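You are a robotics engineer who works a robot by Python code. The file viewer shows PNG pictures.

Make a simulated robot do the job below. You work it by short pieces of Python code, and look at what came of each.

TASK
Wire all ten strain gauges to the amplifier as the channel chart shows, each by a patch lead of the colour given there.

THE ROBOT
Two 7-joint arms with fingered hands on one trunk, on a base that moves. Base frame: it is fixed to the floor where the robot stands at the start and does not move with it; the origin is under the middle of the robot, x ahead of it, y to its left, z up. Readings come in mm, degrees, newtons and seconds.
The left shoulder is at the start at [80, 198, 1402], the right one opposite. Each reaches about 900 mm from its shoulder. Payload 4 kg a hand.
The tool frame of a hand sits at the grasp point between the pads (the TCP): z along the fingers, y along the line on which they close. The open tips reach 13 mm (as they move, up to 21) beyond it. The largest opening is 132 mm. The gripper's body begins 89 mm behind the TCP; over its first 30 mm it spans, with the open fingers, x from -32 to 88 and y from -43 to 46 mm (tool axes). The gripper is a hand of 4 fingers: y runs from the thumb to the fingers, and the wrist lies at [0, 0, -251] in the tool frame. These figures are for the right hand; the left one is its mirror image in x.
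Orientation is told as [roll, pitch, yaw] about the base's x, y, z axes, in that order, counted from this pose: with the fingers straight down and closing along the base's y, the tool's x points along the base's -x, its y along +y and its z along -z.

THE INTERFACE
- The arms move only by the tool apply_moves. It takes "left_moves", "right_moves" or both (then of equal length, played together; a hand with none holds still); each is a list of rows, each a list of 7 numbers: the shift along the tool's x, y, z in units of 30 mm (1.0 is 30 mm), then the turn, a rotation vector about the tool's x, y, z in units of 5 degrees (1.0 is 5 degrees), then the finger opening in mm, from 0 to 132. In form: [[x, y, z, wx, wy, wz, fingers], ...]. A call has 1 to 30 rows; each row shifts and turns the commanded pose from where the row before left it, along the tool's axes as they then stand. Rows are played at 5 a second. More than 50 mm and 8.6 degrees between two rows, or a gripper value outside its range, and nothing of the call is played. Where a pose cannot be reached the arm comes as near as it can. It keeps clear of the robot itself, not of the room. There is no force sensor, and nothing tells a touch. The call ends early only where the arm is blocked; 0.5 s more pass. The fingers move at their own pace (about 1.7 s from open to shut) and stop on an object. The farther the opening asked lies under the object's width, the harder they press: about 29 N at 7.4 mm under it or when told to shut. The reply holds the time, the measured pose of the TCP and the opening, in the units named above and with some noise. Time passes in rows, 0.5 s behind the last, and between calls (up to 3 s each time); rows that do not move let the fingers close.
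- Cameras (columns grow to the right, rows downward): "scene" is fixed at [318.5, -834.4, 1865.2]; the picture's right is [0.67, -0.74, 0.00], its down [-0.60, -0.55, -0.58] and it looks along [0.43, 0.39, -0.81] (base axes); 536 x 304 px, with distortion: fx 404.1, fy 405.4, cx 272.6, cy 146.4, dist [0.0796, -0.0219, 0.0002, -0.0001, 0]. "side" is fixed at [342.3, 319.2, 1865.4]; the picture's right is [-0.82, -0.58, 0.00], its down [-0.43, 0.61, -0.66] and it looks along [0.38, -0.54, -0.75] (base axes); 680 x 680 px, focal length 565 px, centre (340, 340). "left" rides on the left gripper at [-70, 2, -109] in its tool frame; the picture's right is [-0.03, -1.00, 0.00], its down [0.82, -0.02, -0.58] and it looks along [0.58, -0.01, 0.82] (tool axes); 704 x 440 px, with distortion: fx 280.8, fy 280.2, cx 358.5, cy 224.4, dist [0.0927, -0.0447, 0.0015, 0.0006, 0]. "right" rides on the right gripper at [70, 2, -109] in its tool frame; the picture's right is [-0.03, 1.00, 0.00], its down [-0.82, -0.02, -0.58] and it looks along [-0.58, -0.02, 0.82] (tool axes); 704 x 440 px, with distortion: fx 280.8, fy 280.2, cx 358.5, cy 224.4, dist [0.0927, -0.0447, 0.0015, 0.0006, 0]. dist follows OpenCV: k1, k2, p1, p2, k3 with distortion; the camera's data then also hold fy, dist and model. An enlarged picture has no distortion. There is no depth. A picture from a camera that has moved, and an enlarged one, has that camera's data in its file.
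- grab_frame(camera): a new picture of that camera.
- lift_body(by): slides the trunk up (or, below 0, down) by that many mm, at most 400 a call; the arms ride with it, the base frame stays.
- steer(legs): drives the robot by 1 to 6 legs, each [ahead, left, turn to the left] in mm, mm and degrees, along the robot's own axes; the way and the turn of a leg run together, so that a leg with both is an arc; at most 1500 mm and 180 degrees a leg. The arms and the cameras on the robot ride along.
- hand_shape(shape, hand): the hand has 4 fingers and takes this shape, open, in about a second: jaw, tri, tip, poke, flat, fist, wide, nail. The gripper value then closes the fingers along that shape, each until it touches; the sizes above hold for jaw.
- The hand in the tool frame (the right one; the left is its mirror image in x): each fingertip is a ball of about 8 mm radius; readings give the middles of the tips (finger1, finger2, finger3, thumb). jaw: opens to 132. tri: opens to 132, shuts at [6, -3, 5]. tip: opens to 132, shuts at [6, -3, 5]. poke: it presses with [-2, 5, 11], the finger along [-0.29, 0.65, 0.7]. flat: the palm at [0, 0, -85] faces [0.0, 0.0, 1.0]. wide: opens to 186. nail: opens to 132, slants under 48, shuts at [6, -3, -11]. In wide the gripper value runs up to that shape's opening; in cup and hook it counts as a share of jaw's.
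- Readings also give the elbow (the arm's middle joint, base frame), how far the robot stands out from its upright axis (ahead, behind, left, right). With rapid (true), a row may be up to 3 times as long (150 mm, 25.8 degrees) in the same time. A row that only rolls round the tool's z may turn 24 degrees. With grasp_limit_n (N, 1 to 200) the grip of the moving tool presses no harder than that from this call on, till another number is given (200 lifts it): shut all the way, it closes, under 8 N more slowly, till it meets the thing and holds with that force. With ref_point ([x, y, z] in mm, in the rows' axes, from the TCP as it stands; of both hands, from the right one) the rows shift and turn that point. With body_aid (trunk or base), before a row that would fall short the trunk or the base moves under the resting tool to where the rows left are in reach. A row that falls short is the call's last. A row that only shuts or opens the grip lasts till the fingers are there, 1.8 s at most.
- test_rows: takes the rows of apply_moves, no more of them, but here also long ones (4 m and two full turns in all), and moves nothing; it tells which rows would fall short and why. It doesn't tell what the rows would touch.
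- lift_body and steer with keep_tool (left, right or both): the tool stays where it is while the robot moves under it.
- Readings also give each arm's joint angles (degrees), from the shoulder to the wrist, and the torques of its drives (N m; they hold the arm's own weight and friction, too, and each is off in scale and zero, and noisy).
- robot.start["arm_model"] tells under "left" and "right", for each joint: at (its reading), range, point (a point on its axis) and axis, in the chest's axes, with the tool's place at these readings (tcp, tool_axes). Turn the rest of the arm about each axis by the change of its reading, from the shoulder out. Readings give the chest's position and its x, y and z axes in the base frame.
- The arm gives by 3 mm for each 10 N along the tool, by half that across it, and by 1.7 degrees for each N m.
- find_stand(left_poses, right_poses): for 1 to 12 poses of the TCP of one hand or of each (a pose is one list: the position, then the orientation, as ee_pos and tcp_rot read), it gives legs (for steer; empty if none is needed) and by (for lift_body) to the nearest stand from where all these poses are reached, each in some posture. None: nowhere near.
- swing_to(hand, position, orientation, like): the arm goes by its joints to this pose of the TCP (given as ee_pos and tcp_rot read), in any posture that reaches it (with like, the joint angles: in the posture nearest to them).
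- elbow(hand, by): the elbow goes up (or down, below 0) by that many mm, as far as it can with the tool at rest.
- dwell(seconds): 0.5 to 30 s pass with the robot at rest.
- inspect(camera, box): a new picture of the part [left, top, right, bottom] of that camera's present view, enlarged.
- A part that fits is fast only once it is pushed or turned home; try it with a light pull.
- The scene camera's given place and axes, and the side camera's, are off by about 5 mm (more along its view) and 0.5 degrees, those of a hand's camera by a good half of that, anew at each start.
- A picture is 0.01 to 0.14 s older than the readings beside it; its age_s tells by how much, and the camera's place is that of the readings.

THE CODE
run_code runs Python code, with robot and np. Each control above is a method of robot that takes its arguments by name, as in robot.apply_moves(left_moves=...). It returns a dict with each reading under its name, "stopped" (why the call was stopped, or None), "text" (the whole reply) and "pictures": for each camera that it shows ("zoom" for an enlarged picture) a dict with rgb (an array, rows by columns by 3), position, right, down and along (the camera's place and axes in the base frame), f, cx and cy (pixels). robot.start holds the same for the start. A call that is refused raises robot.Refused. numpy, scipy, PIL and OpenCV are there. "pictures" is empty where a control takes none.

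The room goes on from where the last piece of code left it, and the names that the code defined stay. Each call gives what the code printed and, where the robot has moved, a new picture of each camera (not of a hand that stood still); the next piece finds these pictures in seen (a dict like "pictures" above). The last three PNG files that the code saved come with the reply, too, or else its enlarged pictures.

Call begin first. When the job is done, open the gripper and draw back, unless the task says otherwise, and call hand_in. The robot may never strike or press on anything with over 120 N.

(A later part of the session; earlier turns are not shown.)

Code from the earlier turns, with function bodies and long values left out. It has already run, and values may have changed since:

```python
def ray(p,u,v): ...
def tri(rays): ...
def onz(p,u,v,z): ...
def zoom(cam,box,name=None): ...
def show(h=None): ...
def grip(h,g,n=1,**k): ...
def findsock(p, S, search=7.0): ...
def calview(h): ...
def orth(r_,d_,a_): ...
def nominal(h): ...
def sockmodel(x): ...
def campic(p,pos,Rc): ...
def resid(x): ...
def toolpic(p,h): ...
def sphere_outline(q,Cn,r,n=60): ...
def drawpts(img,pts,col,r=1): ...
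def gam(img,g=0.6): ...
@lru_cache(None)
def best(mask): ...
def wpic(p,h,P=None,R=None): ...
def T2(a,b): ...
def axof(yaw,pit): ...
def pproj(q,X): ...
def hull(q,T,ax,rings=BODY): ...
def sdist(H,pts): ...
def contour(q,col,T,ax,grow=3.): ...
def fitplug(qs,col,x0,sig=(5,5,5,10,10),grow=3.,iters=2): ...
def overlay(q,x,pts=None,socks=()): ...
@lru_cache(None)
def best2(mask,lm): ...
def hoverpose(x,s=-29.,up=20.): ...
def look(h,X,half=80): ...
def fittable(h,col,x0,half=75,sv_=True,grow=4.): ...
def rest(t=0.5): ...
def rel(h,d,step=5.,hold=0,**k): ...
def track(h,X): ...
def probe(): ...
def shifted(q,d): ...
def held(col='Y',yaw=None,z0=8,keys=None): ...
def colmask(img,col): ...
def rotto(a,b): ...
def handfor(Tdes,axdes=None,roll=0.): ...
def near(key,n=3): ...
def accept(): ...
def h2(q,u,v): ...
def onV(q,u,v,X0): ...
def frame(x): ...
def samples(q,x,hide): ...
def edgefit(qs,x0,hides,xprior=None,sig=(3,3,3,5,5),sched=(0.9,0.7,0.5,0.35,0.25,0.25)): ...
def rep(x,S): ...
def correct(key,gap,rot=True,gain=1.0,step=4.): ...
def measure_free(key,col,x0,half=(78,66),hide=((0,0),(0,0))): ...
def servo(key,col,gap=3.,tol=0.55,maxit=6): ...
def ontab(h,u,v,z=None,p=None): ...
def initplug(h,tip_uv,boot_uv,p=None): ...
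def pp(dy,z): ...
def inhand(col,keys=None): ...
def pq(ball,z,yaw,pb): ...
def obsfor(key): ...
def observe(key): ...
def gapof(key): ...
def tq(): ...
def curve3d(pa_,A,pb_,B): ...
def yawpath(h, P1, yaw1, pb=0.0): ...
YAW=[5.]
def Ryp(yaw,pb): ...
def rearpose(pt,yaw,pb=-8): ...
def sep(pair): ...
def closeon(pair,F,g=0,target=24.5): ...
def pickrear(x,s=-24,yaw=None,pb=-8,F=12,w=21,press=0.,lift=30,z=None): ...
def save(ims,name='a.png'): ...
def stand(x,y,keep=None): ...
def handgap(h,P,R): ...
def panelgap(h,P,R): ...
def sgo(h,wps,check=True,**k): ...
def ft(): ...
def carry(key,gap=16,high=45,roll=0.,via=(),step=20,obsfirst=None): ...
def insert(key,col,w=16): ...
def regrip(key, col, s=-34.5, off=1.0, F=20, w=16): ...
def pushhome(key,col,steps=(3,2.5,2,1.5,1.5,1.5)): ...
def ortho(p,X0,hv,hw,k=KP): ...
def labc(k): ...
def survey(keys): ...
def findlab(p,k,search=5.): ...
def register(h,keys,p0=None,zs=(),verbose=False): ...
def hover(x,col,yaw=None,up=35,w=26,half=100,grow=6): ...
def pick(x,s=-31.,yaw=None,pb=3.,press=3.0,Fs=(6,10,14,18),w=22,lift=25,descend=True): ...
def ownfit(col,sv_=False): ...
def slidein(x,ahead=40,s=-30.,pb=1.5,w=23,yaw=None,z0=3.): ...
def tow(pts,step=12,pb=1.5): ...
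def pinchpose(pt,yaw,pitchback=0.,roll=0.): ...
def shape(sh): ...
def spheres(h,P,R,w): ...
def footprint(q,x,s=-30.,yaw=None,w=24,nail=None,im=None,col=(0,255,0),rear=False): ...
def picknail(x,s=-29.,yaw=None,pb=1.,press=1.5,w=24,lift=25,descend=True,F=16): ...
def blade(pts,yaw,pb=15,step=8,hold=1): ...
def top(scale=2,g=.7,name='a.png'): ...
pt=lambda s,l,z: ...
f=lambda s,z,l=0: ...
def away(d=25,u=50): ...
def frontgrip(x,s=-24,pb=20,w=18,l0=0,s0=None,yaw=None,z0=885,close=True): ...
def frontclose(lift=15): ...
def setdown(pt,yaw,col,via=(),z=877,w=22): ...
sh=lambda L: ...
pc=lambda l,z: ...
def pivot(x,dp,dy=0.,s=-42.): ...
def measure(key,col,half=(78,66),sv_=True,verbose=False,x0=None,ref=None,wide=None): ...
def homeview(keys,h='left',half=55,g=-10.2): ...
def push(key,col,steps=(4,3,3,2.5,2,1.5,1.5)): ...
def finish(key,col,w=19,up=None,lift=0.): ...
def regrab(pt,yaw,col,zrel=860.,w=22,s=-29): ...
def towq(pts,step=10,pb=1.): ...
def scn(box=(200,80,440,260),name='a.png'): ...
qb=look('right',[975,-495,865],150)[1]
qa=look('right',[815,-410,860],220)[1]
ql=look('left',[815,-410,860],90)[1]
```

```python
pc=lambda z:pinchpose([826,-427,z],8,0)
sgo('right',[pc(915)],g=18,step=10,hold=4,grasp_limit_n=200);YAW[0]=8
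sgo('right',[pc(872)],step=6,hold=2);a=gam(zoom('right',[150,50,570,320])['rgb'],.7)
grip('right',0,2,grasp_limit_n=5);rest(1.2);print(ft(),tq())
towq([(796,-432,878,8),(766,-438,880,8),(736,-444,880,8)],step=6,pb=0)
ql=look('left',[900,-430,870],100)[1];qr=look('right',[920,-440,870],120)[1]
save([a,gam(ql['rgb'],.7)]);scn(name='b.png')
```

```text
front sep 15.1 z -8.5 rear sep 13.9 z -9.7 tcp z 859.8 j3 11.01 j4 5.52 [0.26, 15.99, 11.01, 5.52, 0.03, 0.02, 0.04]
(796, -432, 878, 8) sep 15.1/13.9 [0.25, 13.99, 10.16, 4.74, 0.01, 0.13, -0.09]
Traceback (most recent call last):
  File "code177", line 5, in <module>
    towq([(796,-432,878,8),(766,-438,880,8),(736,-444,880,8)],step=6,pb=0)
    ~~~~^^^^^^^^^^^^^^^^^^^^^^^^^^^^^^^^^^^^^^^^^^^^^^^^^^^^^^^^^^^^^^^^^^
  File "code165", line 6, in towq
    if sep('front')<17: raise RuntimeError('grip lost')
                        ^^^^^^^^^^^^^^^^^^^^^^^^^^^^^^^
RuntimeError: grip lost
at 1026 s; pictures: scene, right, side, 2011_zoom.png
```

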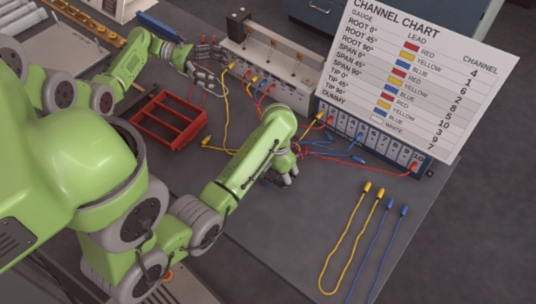

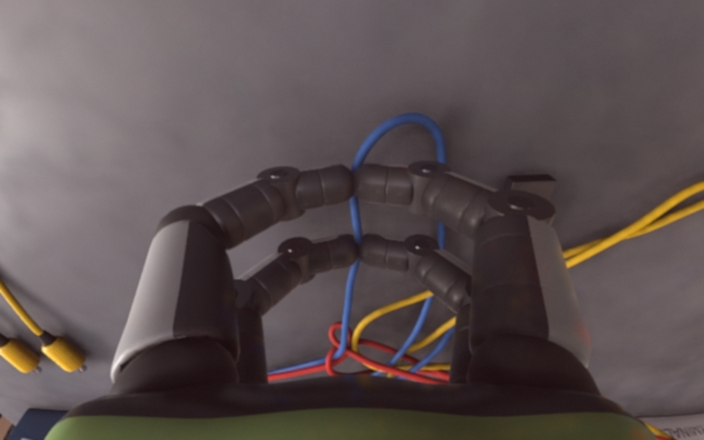

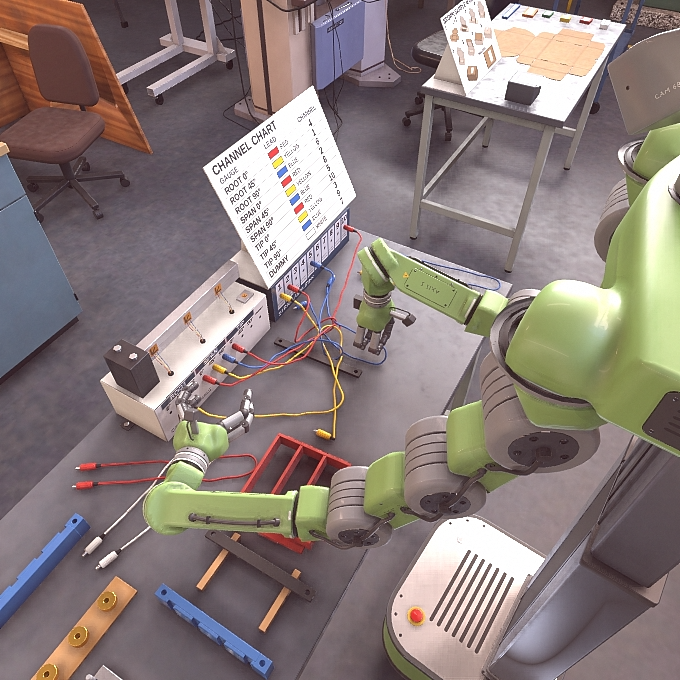

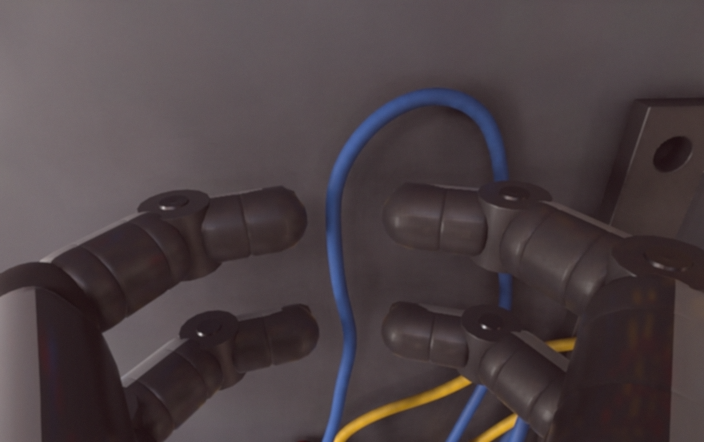

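```python
def drawq(pts,pb=0,step=5,lim=0.8):
    j0=tq()[5]
    for x_,y_,z_,yaw in pts:
        sgo('right',[pinchpose([x_,y_,z_],yaw,pb)],step=step,astep=6,hold=1);YAW[0]=yaw
        print((x_,y_,z_,yaw),f"sep {sep('front'):.1f}/{sep('rear'):.1f}",tq())
        if np.hypot(tq()[5],tq()[4])>lim: print('pull high');return False
    return True
drawq([(776,-436,880,8),(756,-440,880,8),(736,-444,880,8),(716,-448,880,8)],pb=-5)
ql=look('left',[900,-430,870],100)[1];qs=zoom('scene',(240,100,420,210))
save([gam(qs['rgb'],.7),gam(ql['rgb'],.7)])
```

```text
(776, -436, 880, 8) sep 14.0/13.9 [0.79, 10.97, 10.47, 5.07, -0.05, 0.18, -0.09]
(756, -440, 880, 8) sep 14.0/13.9 [0.37, 9.06, 9.67, 5.2, 0.07, 0.28, -0.1]
(736, -444, 880, 8) sep 14.0/13.9 [0.33, 7.01, 8.93, 5.65, 0.18, 0.23, -0.03]
(716, -448, 880, 8) sep 14.0/13.9 [0.51, 5.74, 9.34, 4.54, 0.07, 0.41, -0.1]
at 1032 s; pictures: scene, right, side, a.png
```

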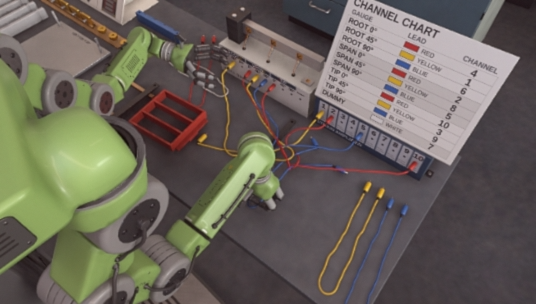

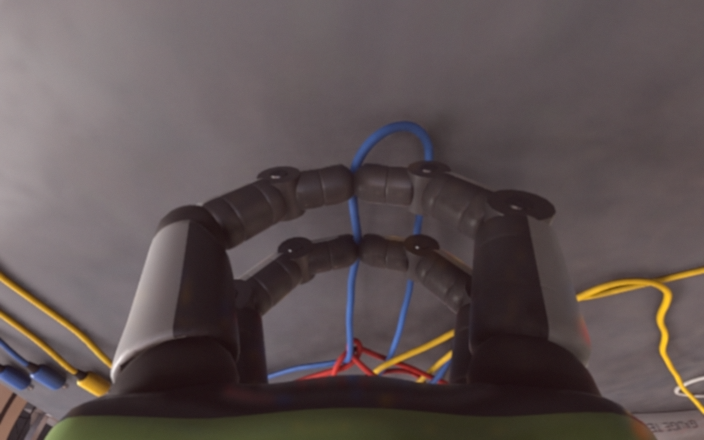

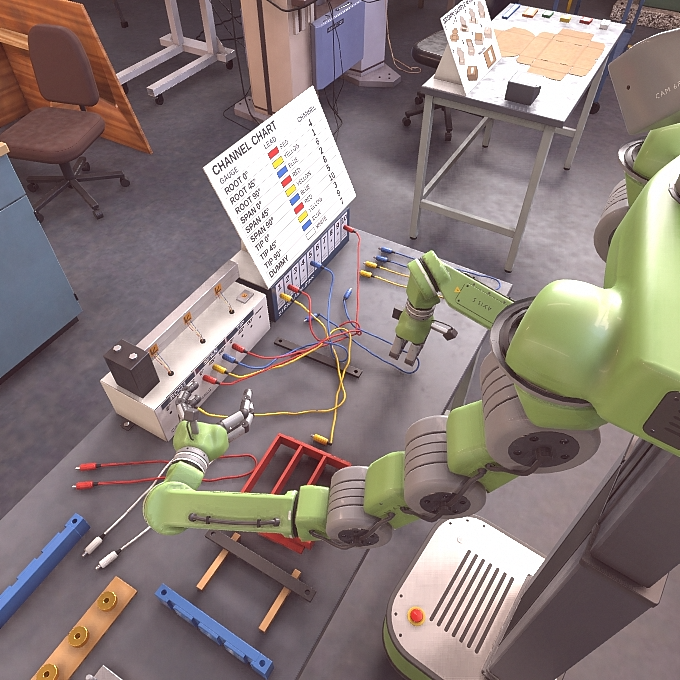

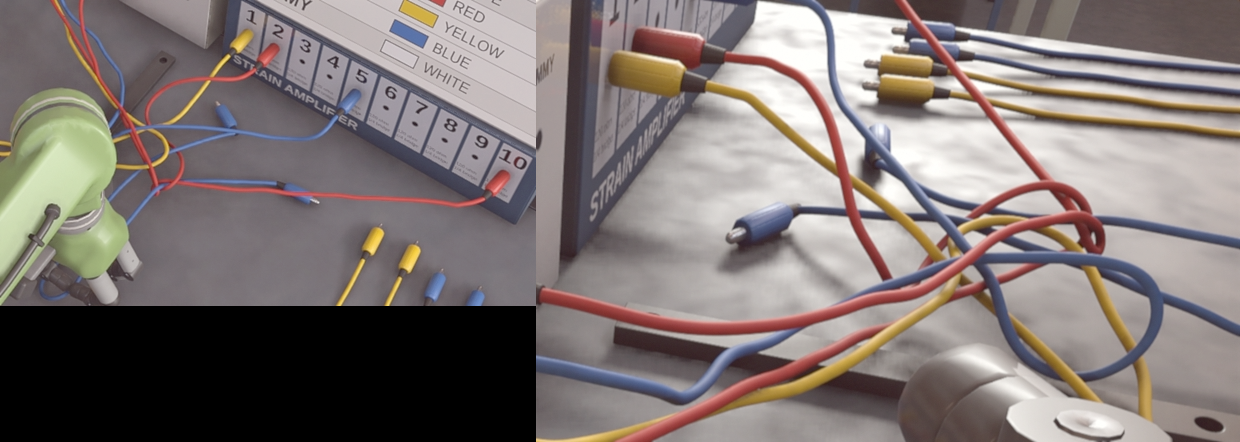

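```python
grip('right',40,2,grasp_limit_n=200);rest(.8)
sgo('right',[pinchpose([716,-448,925],8,-5),pinchpose([765,-415,940],8,0)],step=10,hold=3)
qa=look('right',[770,-410,860],220)[1];ql=look('left',[770,-410,860],100)[1]
save([gam(qa['rgb'],.7),gam(ql['rgb'],.7)])
```

```text
at 1037 s; pictures: scene, right, side, a.png
```

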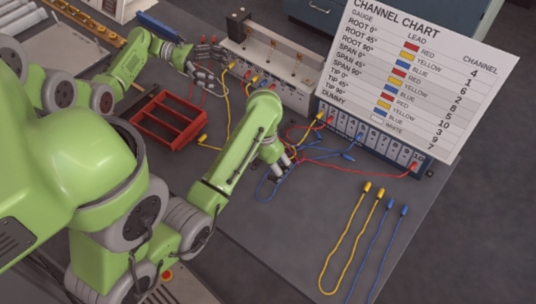

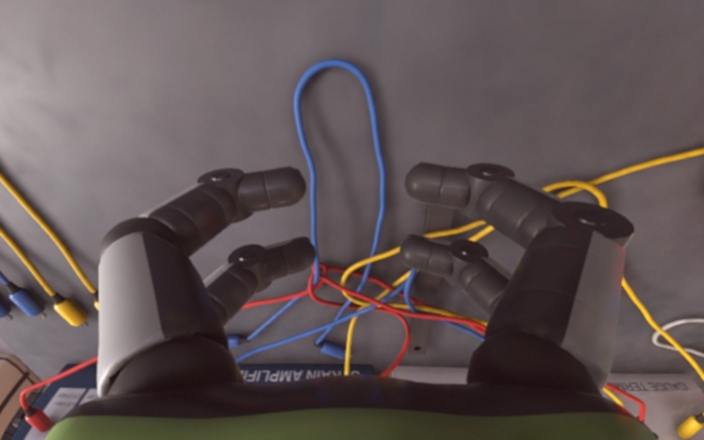

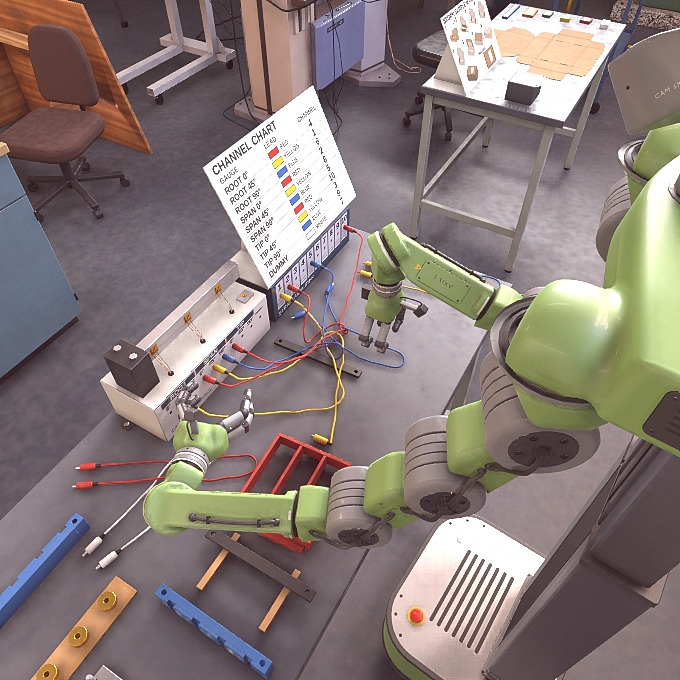

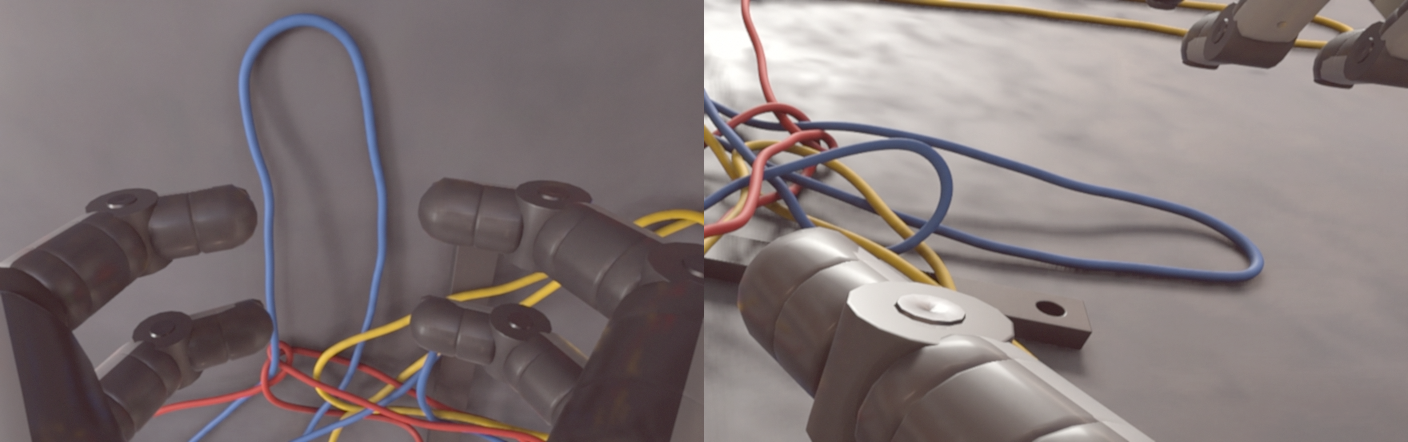

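```python
curve3d(qa,[(362,80),(372,140),(381,200),(380,255),(372,300),(360,350)],ql,sh([(800,180),(860,201),(910,222),(960,238),(1020,254),(1080,265),(1140,269),(1200,274),(1245,275)]))
curve3d(qa,[(245,90),(255,150),(268,200),(270,260),(273,320)],ql,sh([(800,126),(880,131),(950,148),(1020,167),(1080,187),(1140,197),(1200,217),(1250,250)]))
```

```text
(362, 80) [ 714. -413.  853.] 0.2
(372, 140) [ 737. -406.  852.] 0.1
(381, 200) [ 764. -398.  851.] 0.1
(380, 255) [ 792. -394.  852.] 0.1
(372, 300) [ 819. -394.  854.] 0.3
(360, 350) [ 851. -396.  858.] 0.2
(245, 90) [ 723. -458.  854.] 0.2
(255, 150) [ 745. -453.  857.] 0.0
(268, 200) [ 766. -447.  859.] 0.1
(270, 260) [ 795. -445.  862.] 0.2
(273, 320) [ 829. -443.  865.] 0.4
at 1037 s; pictures: none, as the robot has not moved
```

```python
pc=lambda z:pinchpose([744,-404,z],15,0)
sgo('right',[pc(905)],g=14,step=10,hold=4,grasp_limit_n=200);YAW[0]=15
sgo('right',[pc(870),pc(857.5)],step=4,hold=1);a=gam(zoom('right',[150,50,570,320])['rgb'],.7);print(ft())
grip('right',0,2,grasp_limit_n=5);rest(1.2);print(ft(),tq())
rel('right',[0,0,14],step=4,hold=2);print(ft())
ql=look('left',[750,-410,865],80)[1]
save([gam(zoom('right',[150,50,570,320])['rgb'],.7),gam(ql['rgb'],.7)])
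```

```text
front sep 31.2 z -10.9 rear sep 30.1 z -10.3 tcp z 848.4 j3 9.81 j4 5.0
front sep 12.4 z -9.9 rear sep 13.8 z -9.8 tcp z 848.5 j3 8.93 j4 4.44 [0.22, 8.45, 8.93, 4.44, -0.04, -0.03, -0.06]
front sep 12.4 z -9.9 rear sep 13.8 z -9.8 tcp z 862.0 j3 10.02 j4 5.24
at 1046 s; pictures: scene, right, side, a.png
```

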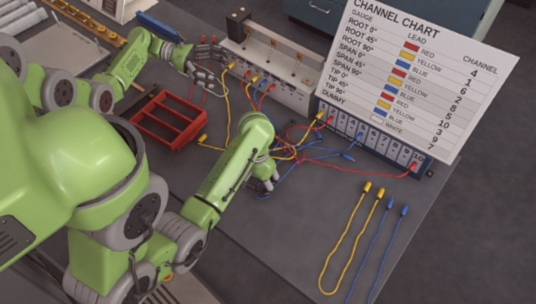

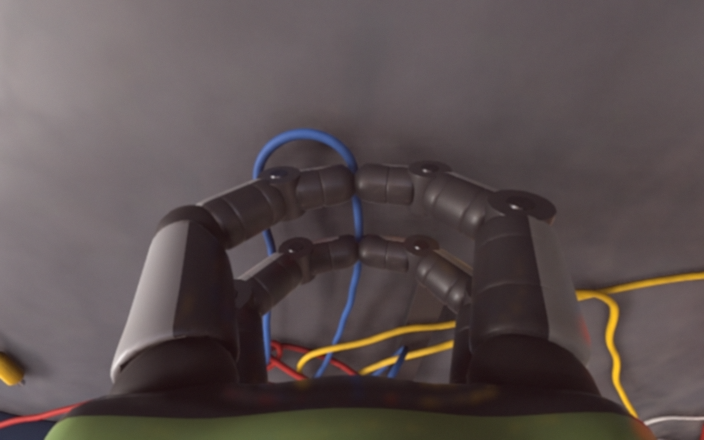

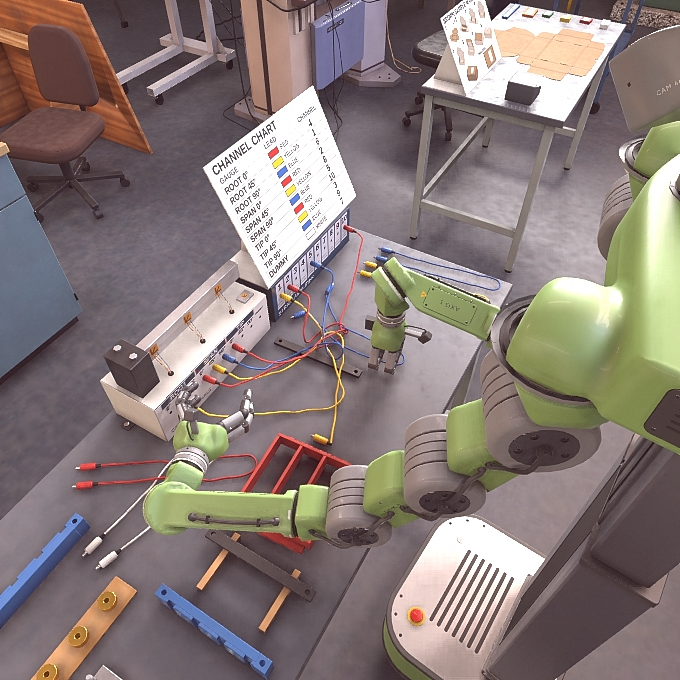

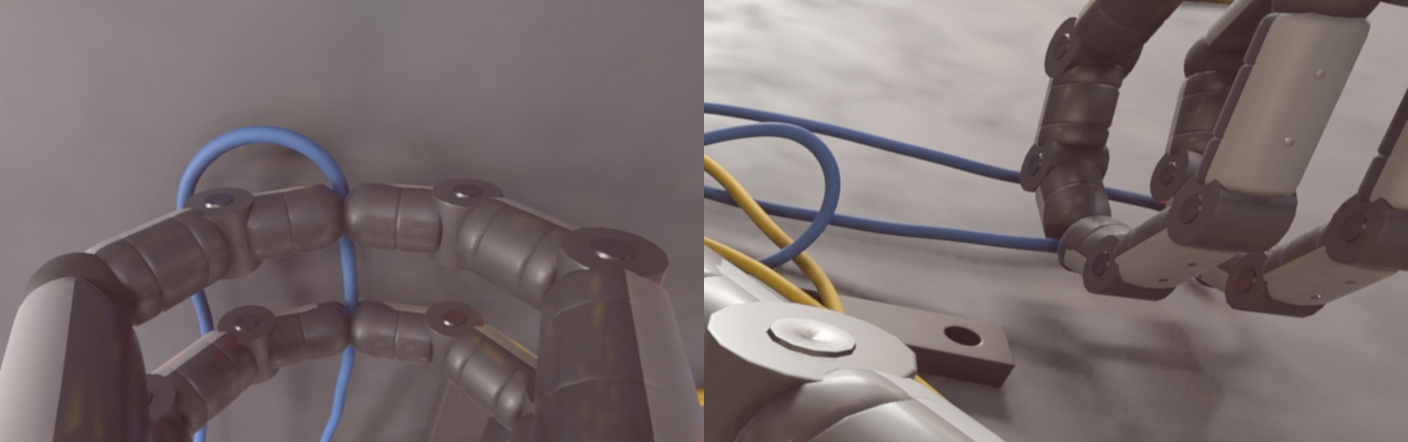

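```python
stand(170,-290,keep='both')
ok=drawq([(720,-408,874,12),(695,-411,874,10),(670,-414,874,8),(650,-417,874,8)],pb=0)
ql=look('left',[880,-420,870],100)[1];qs=zoom('scene',(220,100,400,210))
save([gam(qs['rgb'],.7),gam(ql['rgb'],.7)])
```

```text
base [228.5, -286.2, 0.2]
(720, -408, 874, 12) sep 12.4/13.8 [0.57, 12.56, 10.63, 5.2, 0.13, 0.14, 0.1]
(695, -411, 874, 10) sep 12.4/13.8 [-0.27, 10.48, 10.29, 5.13, -0.07, 0.39, -0.03]
(670, -414, 874, 8) sep 12.4/13.8 [-0.14, 7.61, 9.82, 5.25, 0.11, 0.42, 0.01]
(650, -417, 874, 8) sep 12.4/13.8 [0.39, 7.6, 9.07, 5.43, 0.23, 0.16, -0.02]
at 1055 s; pictures: scene, right, side, a.png
```

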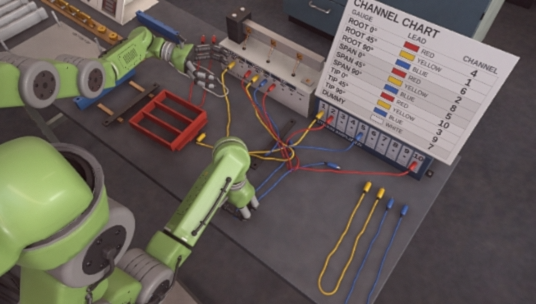

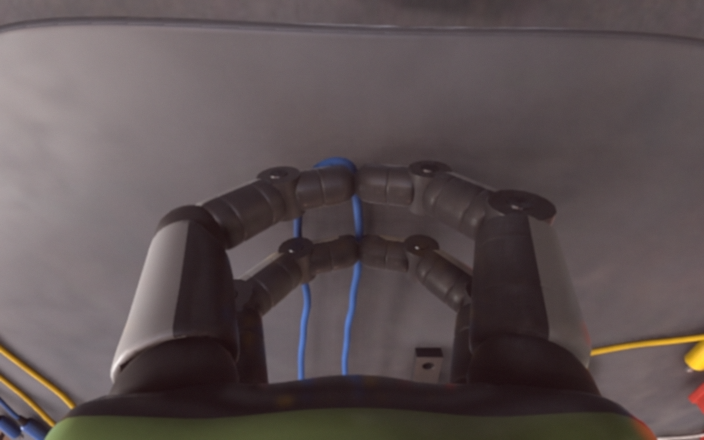

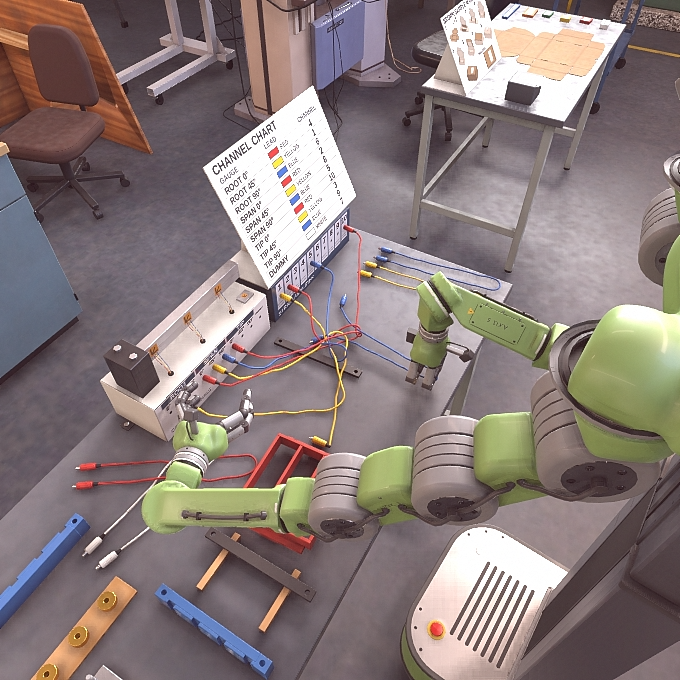

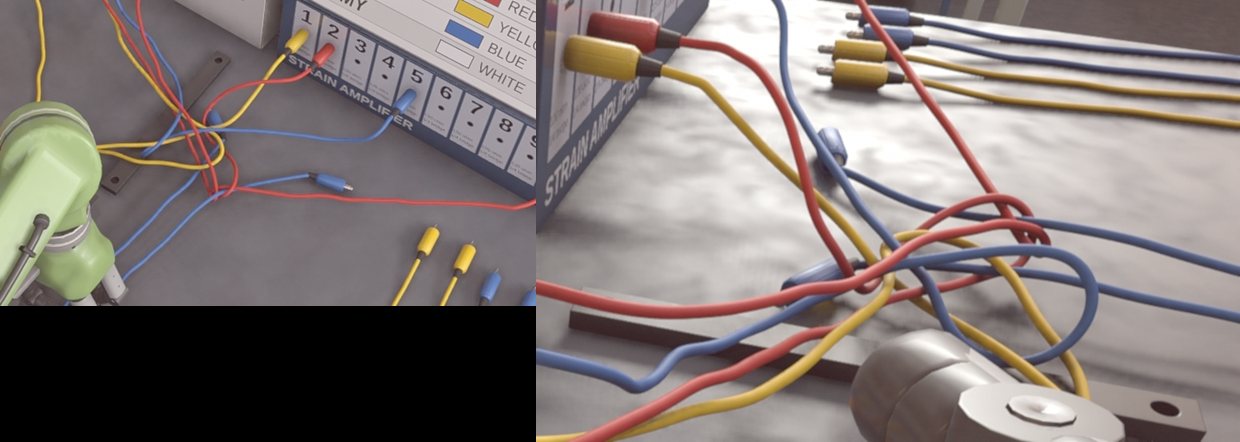

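```python
sgo('right',[pinchpose([652,-417,864],8,0)],step=5,hold=0)
grip('right',30,2,grasp_limit_n=200);rest(.8)
sgo('right',[pinchpose([652,-417,925],8,0),pinchpose([765,-405,935],8,0)],step=12,hold=3)
qa=look('right',[790,-410,860],200)[1];ql=look('left',[790,-410,860],100)[1]
save([gam(qa['rgb'],.7),gam(ql['rgb'],.7)])
```

```text
at 1062 s; pictures: scene, right, side, a.png
```

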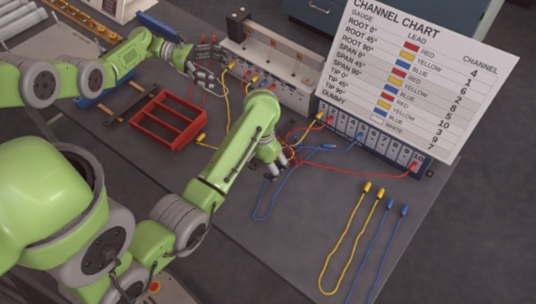

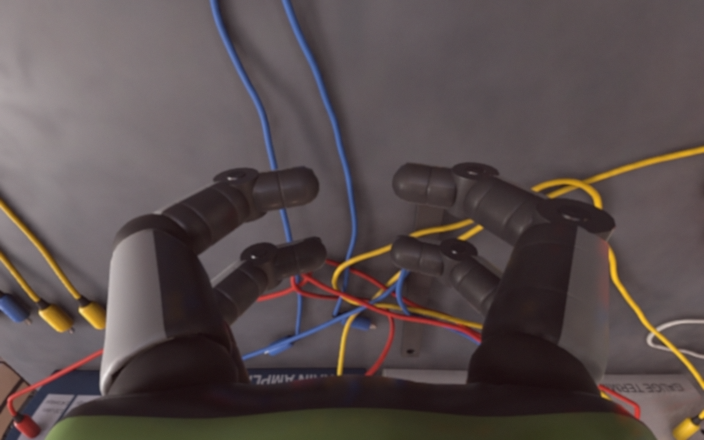

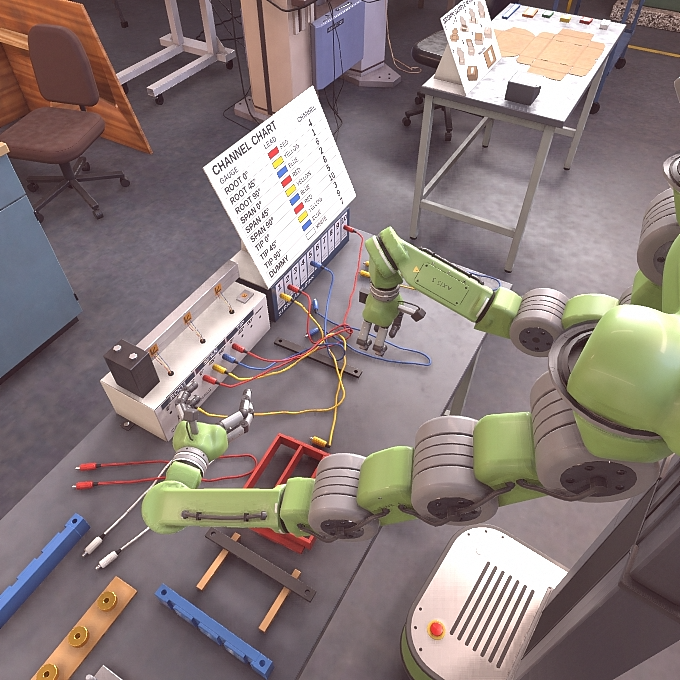

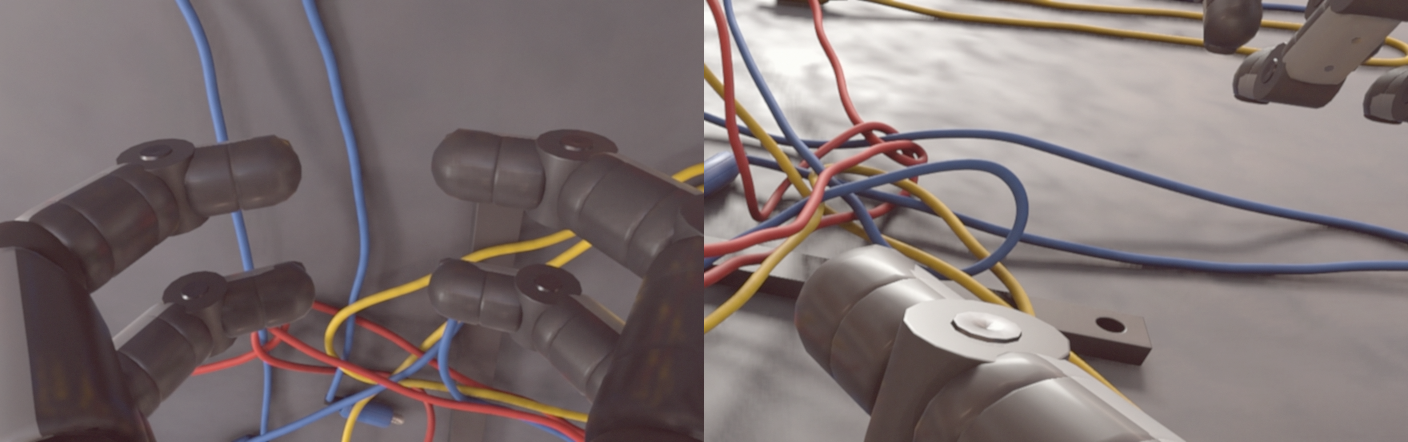

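```python
pts=[onz(qa,u,v,851.5) for u,v in[(345,120),(355,180),(363,235),(360,275)]];print(np.round(pts))
c_=pts[2];d_=pts[2]-pts[1];yw=np.degrees(np.arctan2(d_[1],d_[0]));print(c_,yw)
pc=lambda z:pinchpose([c_[0],c_[1],z],yw,0)
sgo('right',[pc(905)],g=14,step=10,hold=4,grasp_limit_n=200);YAW[0]=yw
sgo('right',[pc(870),pc(858)],step=4,hold=1);a=gam(zoom('right',[150,50,570,320])['rgb'],.7);print(ft())
grip('right',0,2,grasp_limit_n=5);rest(1.2);print(ft(),tq())
rel('right',[0,0,10],step=4,hold=1)
ok=drawq([(c_[0]-d,c_[1]-0.05*d,868,8) for d in(25,50,75,95,115,135)],pb=-3)
ql=look('left',[860,-410,870],100)[1];qs=zoom('scene',(220,100,400,210))
save([gam(qs['rgb'],.7),gam(ql['rgb'],.7)])
```

```text
[[ 750. -416.  852.]
 [ 776. -410.  852.]
 [ 803. -404.  852.]
 [ 826. -403.  852.]]
[ 803.08 -403.68  851.5 ] 12.48970631599268
front sep 29.6 z -10.8 rear sep 30.3 z -10.9 tcp z 847.1 j3 10.24 j4 5.01
front sep 14.7 z -9.6 rear sep 13.9 z -10.5 tcp z 848.2 j3 8.68 j4 4.12 [0.25, 15.48, 8.68, 4.12, 0.14, 0.14, -0.07]
(np.float64(778.0839042151476), np.float64(-404.9292617213696), 868, 8) sep 15.1/13.9 [0.27, 15.97, 11.15, 5.54, 0.04, 0.09, -0.05]
(np.float64(753.0839042151476), np.float64(-406.1792617213696), 868, 8) sep 15.1/13.9 [0.25, 14.12, 10.75, 5.37, 0.0, 0.14, 0.01]
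(np.float64(728.0839042151476), np.float64(-407.4292617213696), 868, 8) sep 15.1/13.9 [0.04, 12.58, 9.89, 5.45, 0.07, 0.19, 0.04]
(np.float64(708.0839042151476), np.float64(-408.4292617213696), 868, 8) sep 15.1/13.9 [0.01, 10.67, 9.97, 5.64, 0.13, -0.04, 0.02]
(np.float64(688.0839042151476), np.float64(-409.4292617213696), 868, 8) sep 15.1/13.9 [0.63, 10.32, 9.43, 5.15, 0.1, 0.14, -0.08]
(np.float64(668.0839042151476), np.float64(-410.4292617213696), 868, 8) sep 15.1/13.9 [-0.22, 8.44, 9.36, 5.55, 0.1, -0.05, 0.06]
at 1079 s; pictures: scene, right, side, a.png
```

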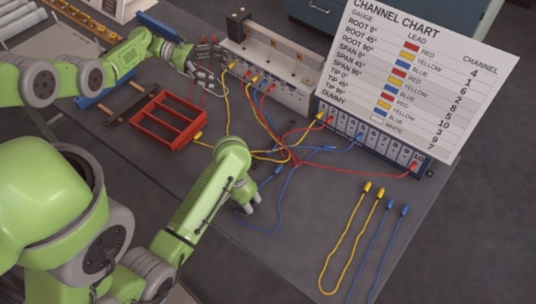

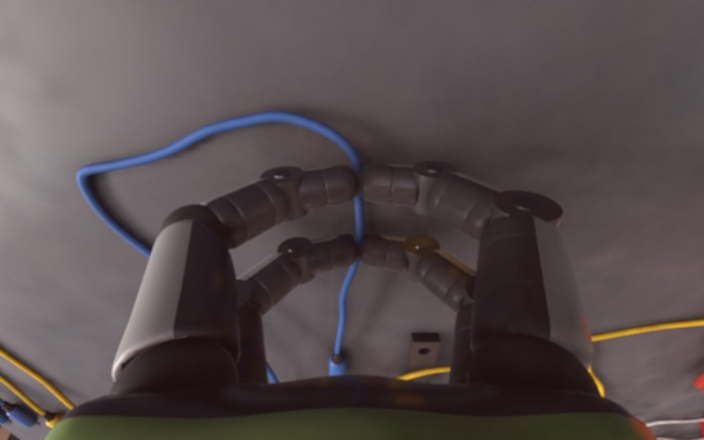

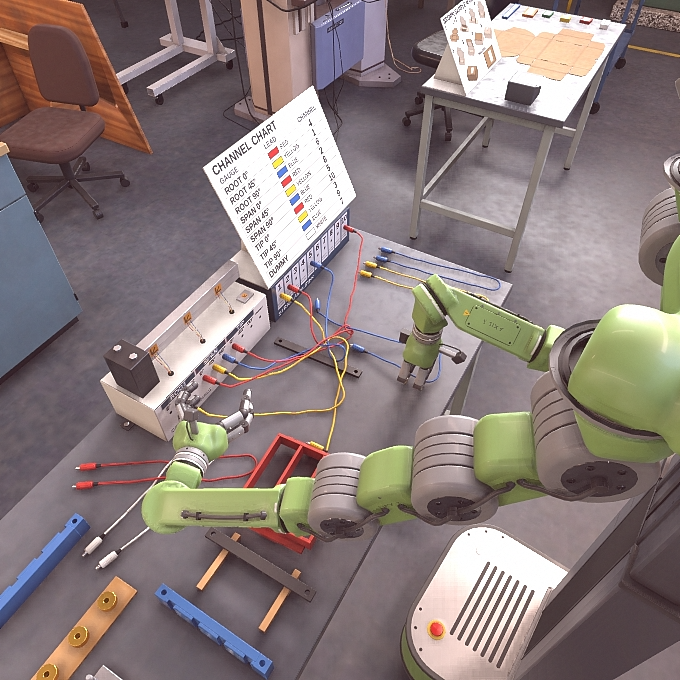

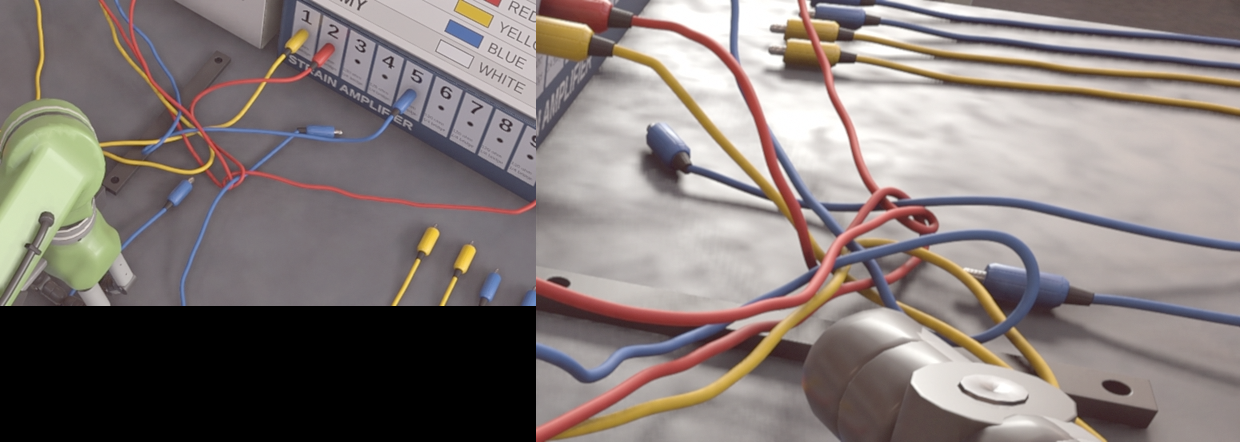

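```python
sgo('right',[pinchpose([650,-410,863],8,-3)],step=5,hold=1)
grip('right',30,2,grasp_limit_n=200);rest(.8)
sgo('right',[pinchpose([650,-410,925],8,-3),pinchpose([785,-455,935],15,0)],step=12,hold=3);YAW[0]=15
qa=look('right',[800,-450,860],200)[1];ql=look('left',[800,-450,860],100)[1]
save([gam(qa['rgb'],.7),gam(ql['rgb'],.7)])
```

```text
at 1087 s; pictures: scene, right, side, a.png
```

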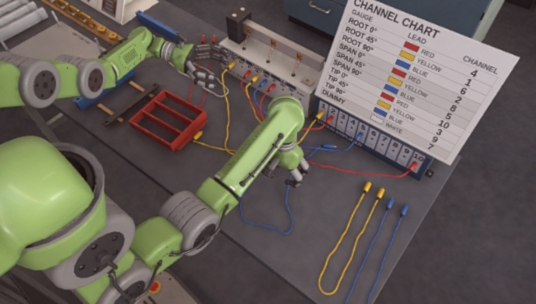

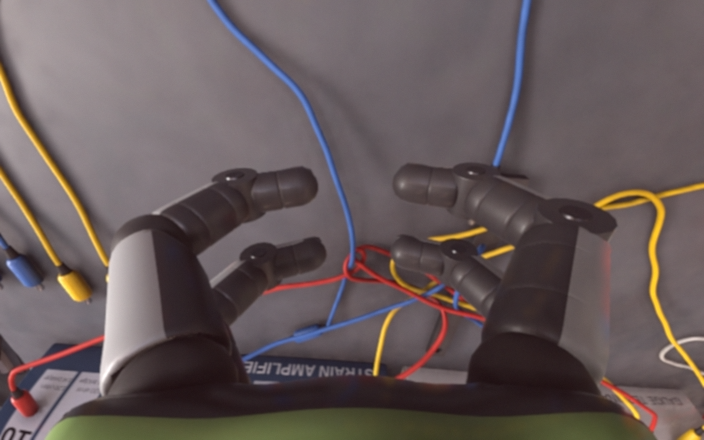

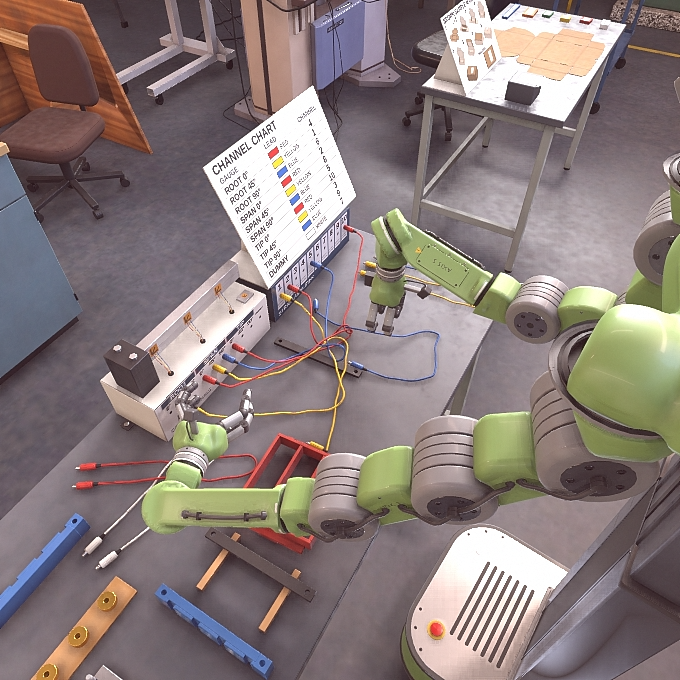

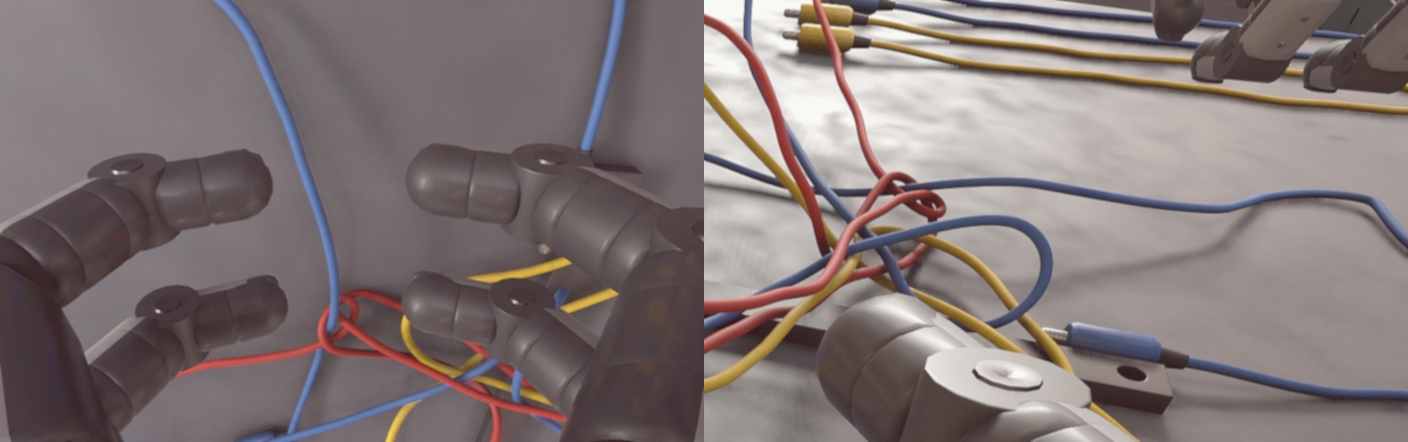

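```python
def c3(pa_,A,pb_,B):
    B=np.array(B,float);Bd=np.vstack([np.linspace(B[i],B[i+1],25) for i in range(len(B)-1)]);rb=[ray(pb_,*b) for b in Bd];out=[]
    for a in A:
        o,d=ray(pa_,*a);es=[abs((o2-o)@np.cross(d,d2))/np.linalg.norm(np.cross(d,d2)) for o2,d2 in rb];j=int(np.argmin(es));out.append(tri([(o,d),rb[j]])[0])
    out=np.array(out);print(out.round(0).tolist());return out
C=c3(qa,[(280,105),(300,160),(320,215),(332,260),(335,295)],ql,sh([(900,186),(960,184),(1020,181),(1080,190),(1150,205),(1220,209),(1280,197),(1350,197)]))
def cordpinch(c_,yw,w=16,pb=0,z0=905):
    zt=max(857.7,c_[2]+2.5);pc=lambda z:pinchpose([c_[0],c_[1],z],yw,pb)
    sgo('right',[pc(max(z0,zt+30))],g=w,step=10,hold=4,grasp_limit_n=200);YAW[0]=yw
    sgo('right',[pc(zt+12),pc(zt)],step=4,hold=1);a=gam(zoom('right',[150,50,570,320])['rgb'],.7)
    grip('right',0,2,grasp_limit_n=5);rest(1.2);print(ft());return a
c_=C[3];d_=C[3]-C[1];yw=np.degrees(np.arctan2(d_[1],d_[0]));print(c_,yw)
a=cordpinch(c_,yw)
ok=drawq([(round(c_[0]-d),round(c_[1]-0.45*d),872,25) for d in(25,50,70,90,105,120)],pb=-3)
ql=look('left',[860,-450,870],100)[1];qs=zoom('scene',(220,100,400,210))
save([gam(qs['rgb'],.7),gam(ql['rgb'],.7)])
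```

```text
[[759.0, -486.0, 861.0], [777.0, -476.0, 864.0], [796.0, -464.0, 868.0], [815.0, -455.0, 870.0], [834.0, -450.0, 868.0]]
[ 814.81 -455.11  870.38] 28.4932377017001
front sep 14.4 z -9.2 rear sep 12.3 z -8.9 tcp z 862.0 j3 11.12 j4 5.24
(790, -466, 872, 25) sep 14.4/12.3 [0.56, 17.17, 10.63, 5.18, 0.1, -0.04, -0.03]
(765, -478, 872, 25) sep 14.4/12.3 [0.41, 14.6, 10.76, 5.48, -0.17, 0.06, -0.1]
(745, -487, 872, 25) sep 14.4/12.3 [0.89, 12.11, 10.94, 4.97, -0.07, 0.07, -0.07]
(725, -496, 872, 25) sep 14.4/12.3 [-0.15, 12.17, 10.32, 5.57, -0.13, 0.12, -0.03]
(710, -502, 872, 25) sep 14.4/12.3 [0.12, 11.58, 10.15, 5.16, -0.07, 0.13, -0.04]
(695, -509, 872, 25) sep 14.4/12.3 [-0.06, 9.01, 10.56, 5.18, -0.11, 0.17, -0.12]
at 1103 s; pictures: scene, right, side, a.png
```

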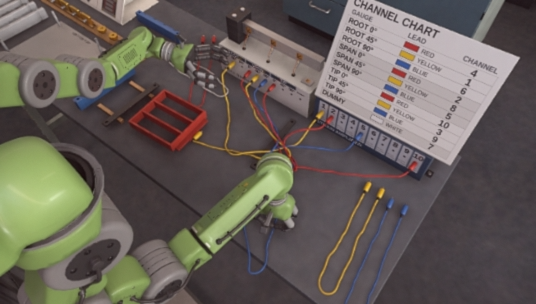

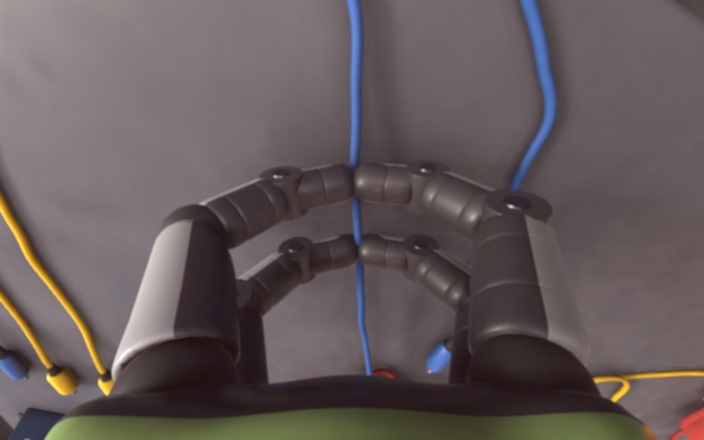

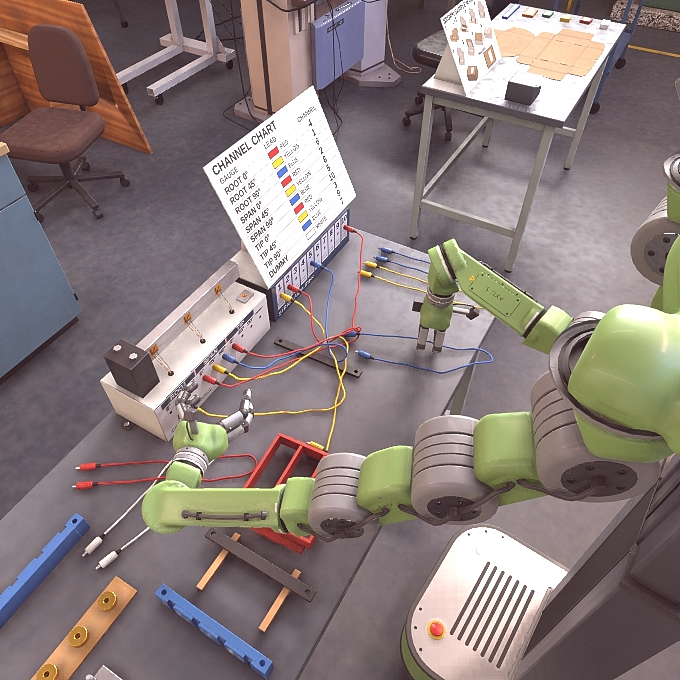

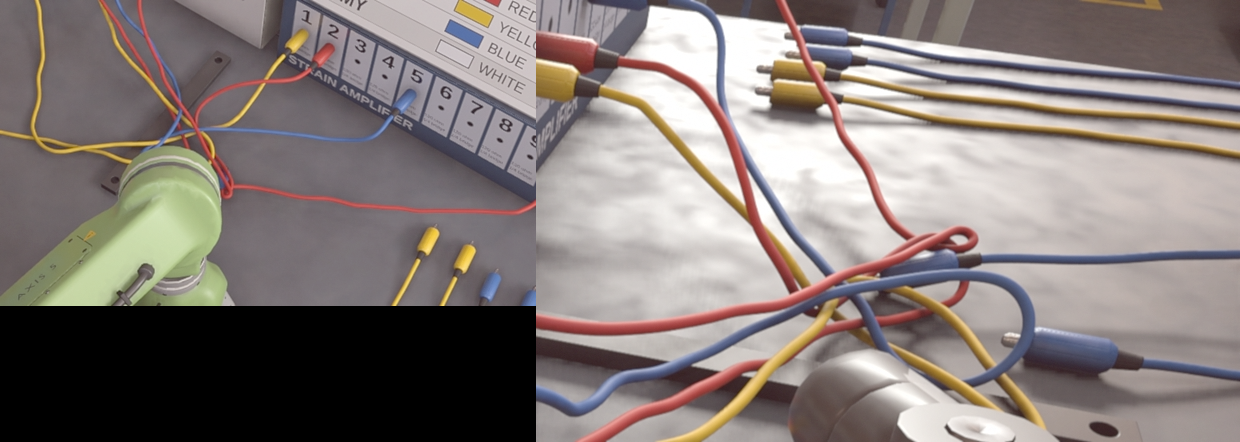

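```python
ok=drawq([(680,-520,872,28),(668,-535,872,32),(660,-555,872,38),(655,-570,870,42)],pb=-3)
ql=look('left',[820,-470,870],100)[1];qs=zoom('side',(300,250,520,420))
save([gam(qs['rgb'],.7),gam(ql['rgb'],.7)])
```

```text
(680, -520, 872, 28) sep 14.4/12.3 [-0.09, 9.32, 9.89, 5.08, 0.01, 0.07, 0.03]
(668, -535, 872, 32) sep 14.4/12.3 [0.46, 8.89, 9.83, 5.42, 0.15, -0.09, 0.03]
(660, -555, 872, 38) sep 14.4/12.3 [-0.17, 8.53, 9.66, 5.05, 0.02, -0.06, 0.03]
(655, -570, 870, 42) sep 14.4/12.3 [0.47, 7.79, 9.91, 5.45, 0.1, -0.08, -0.04]
at 1109 s; pictures: scene, right, side, a.png
```

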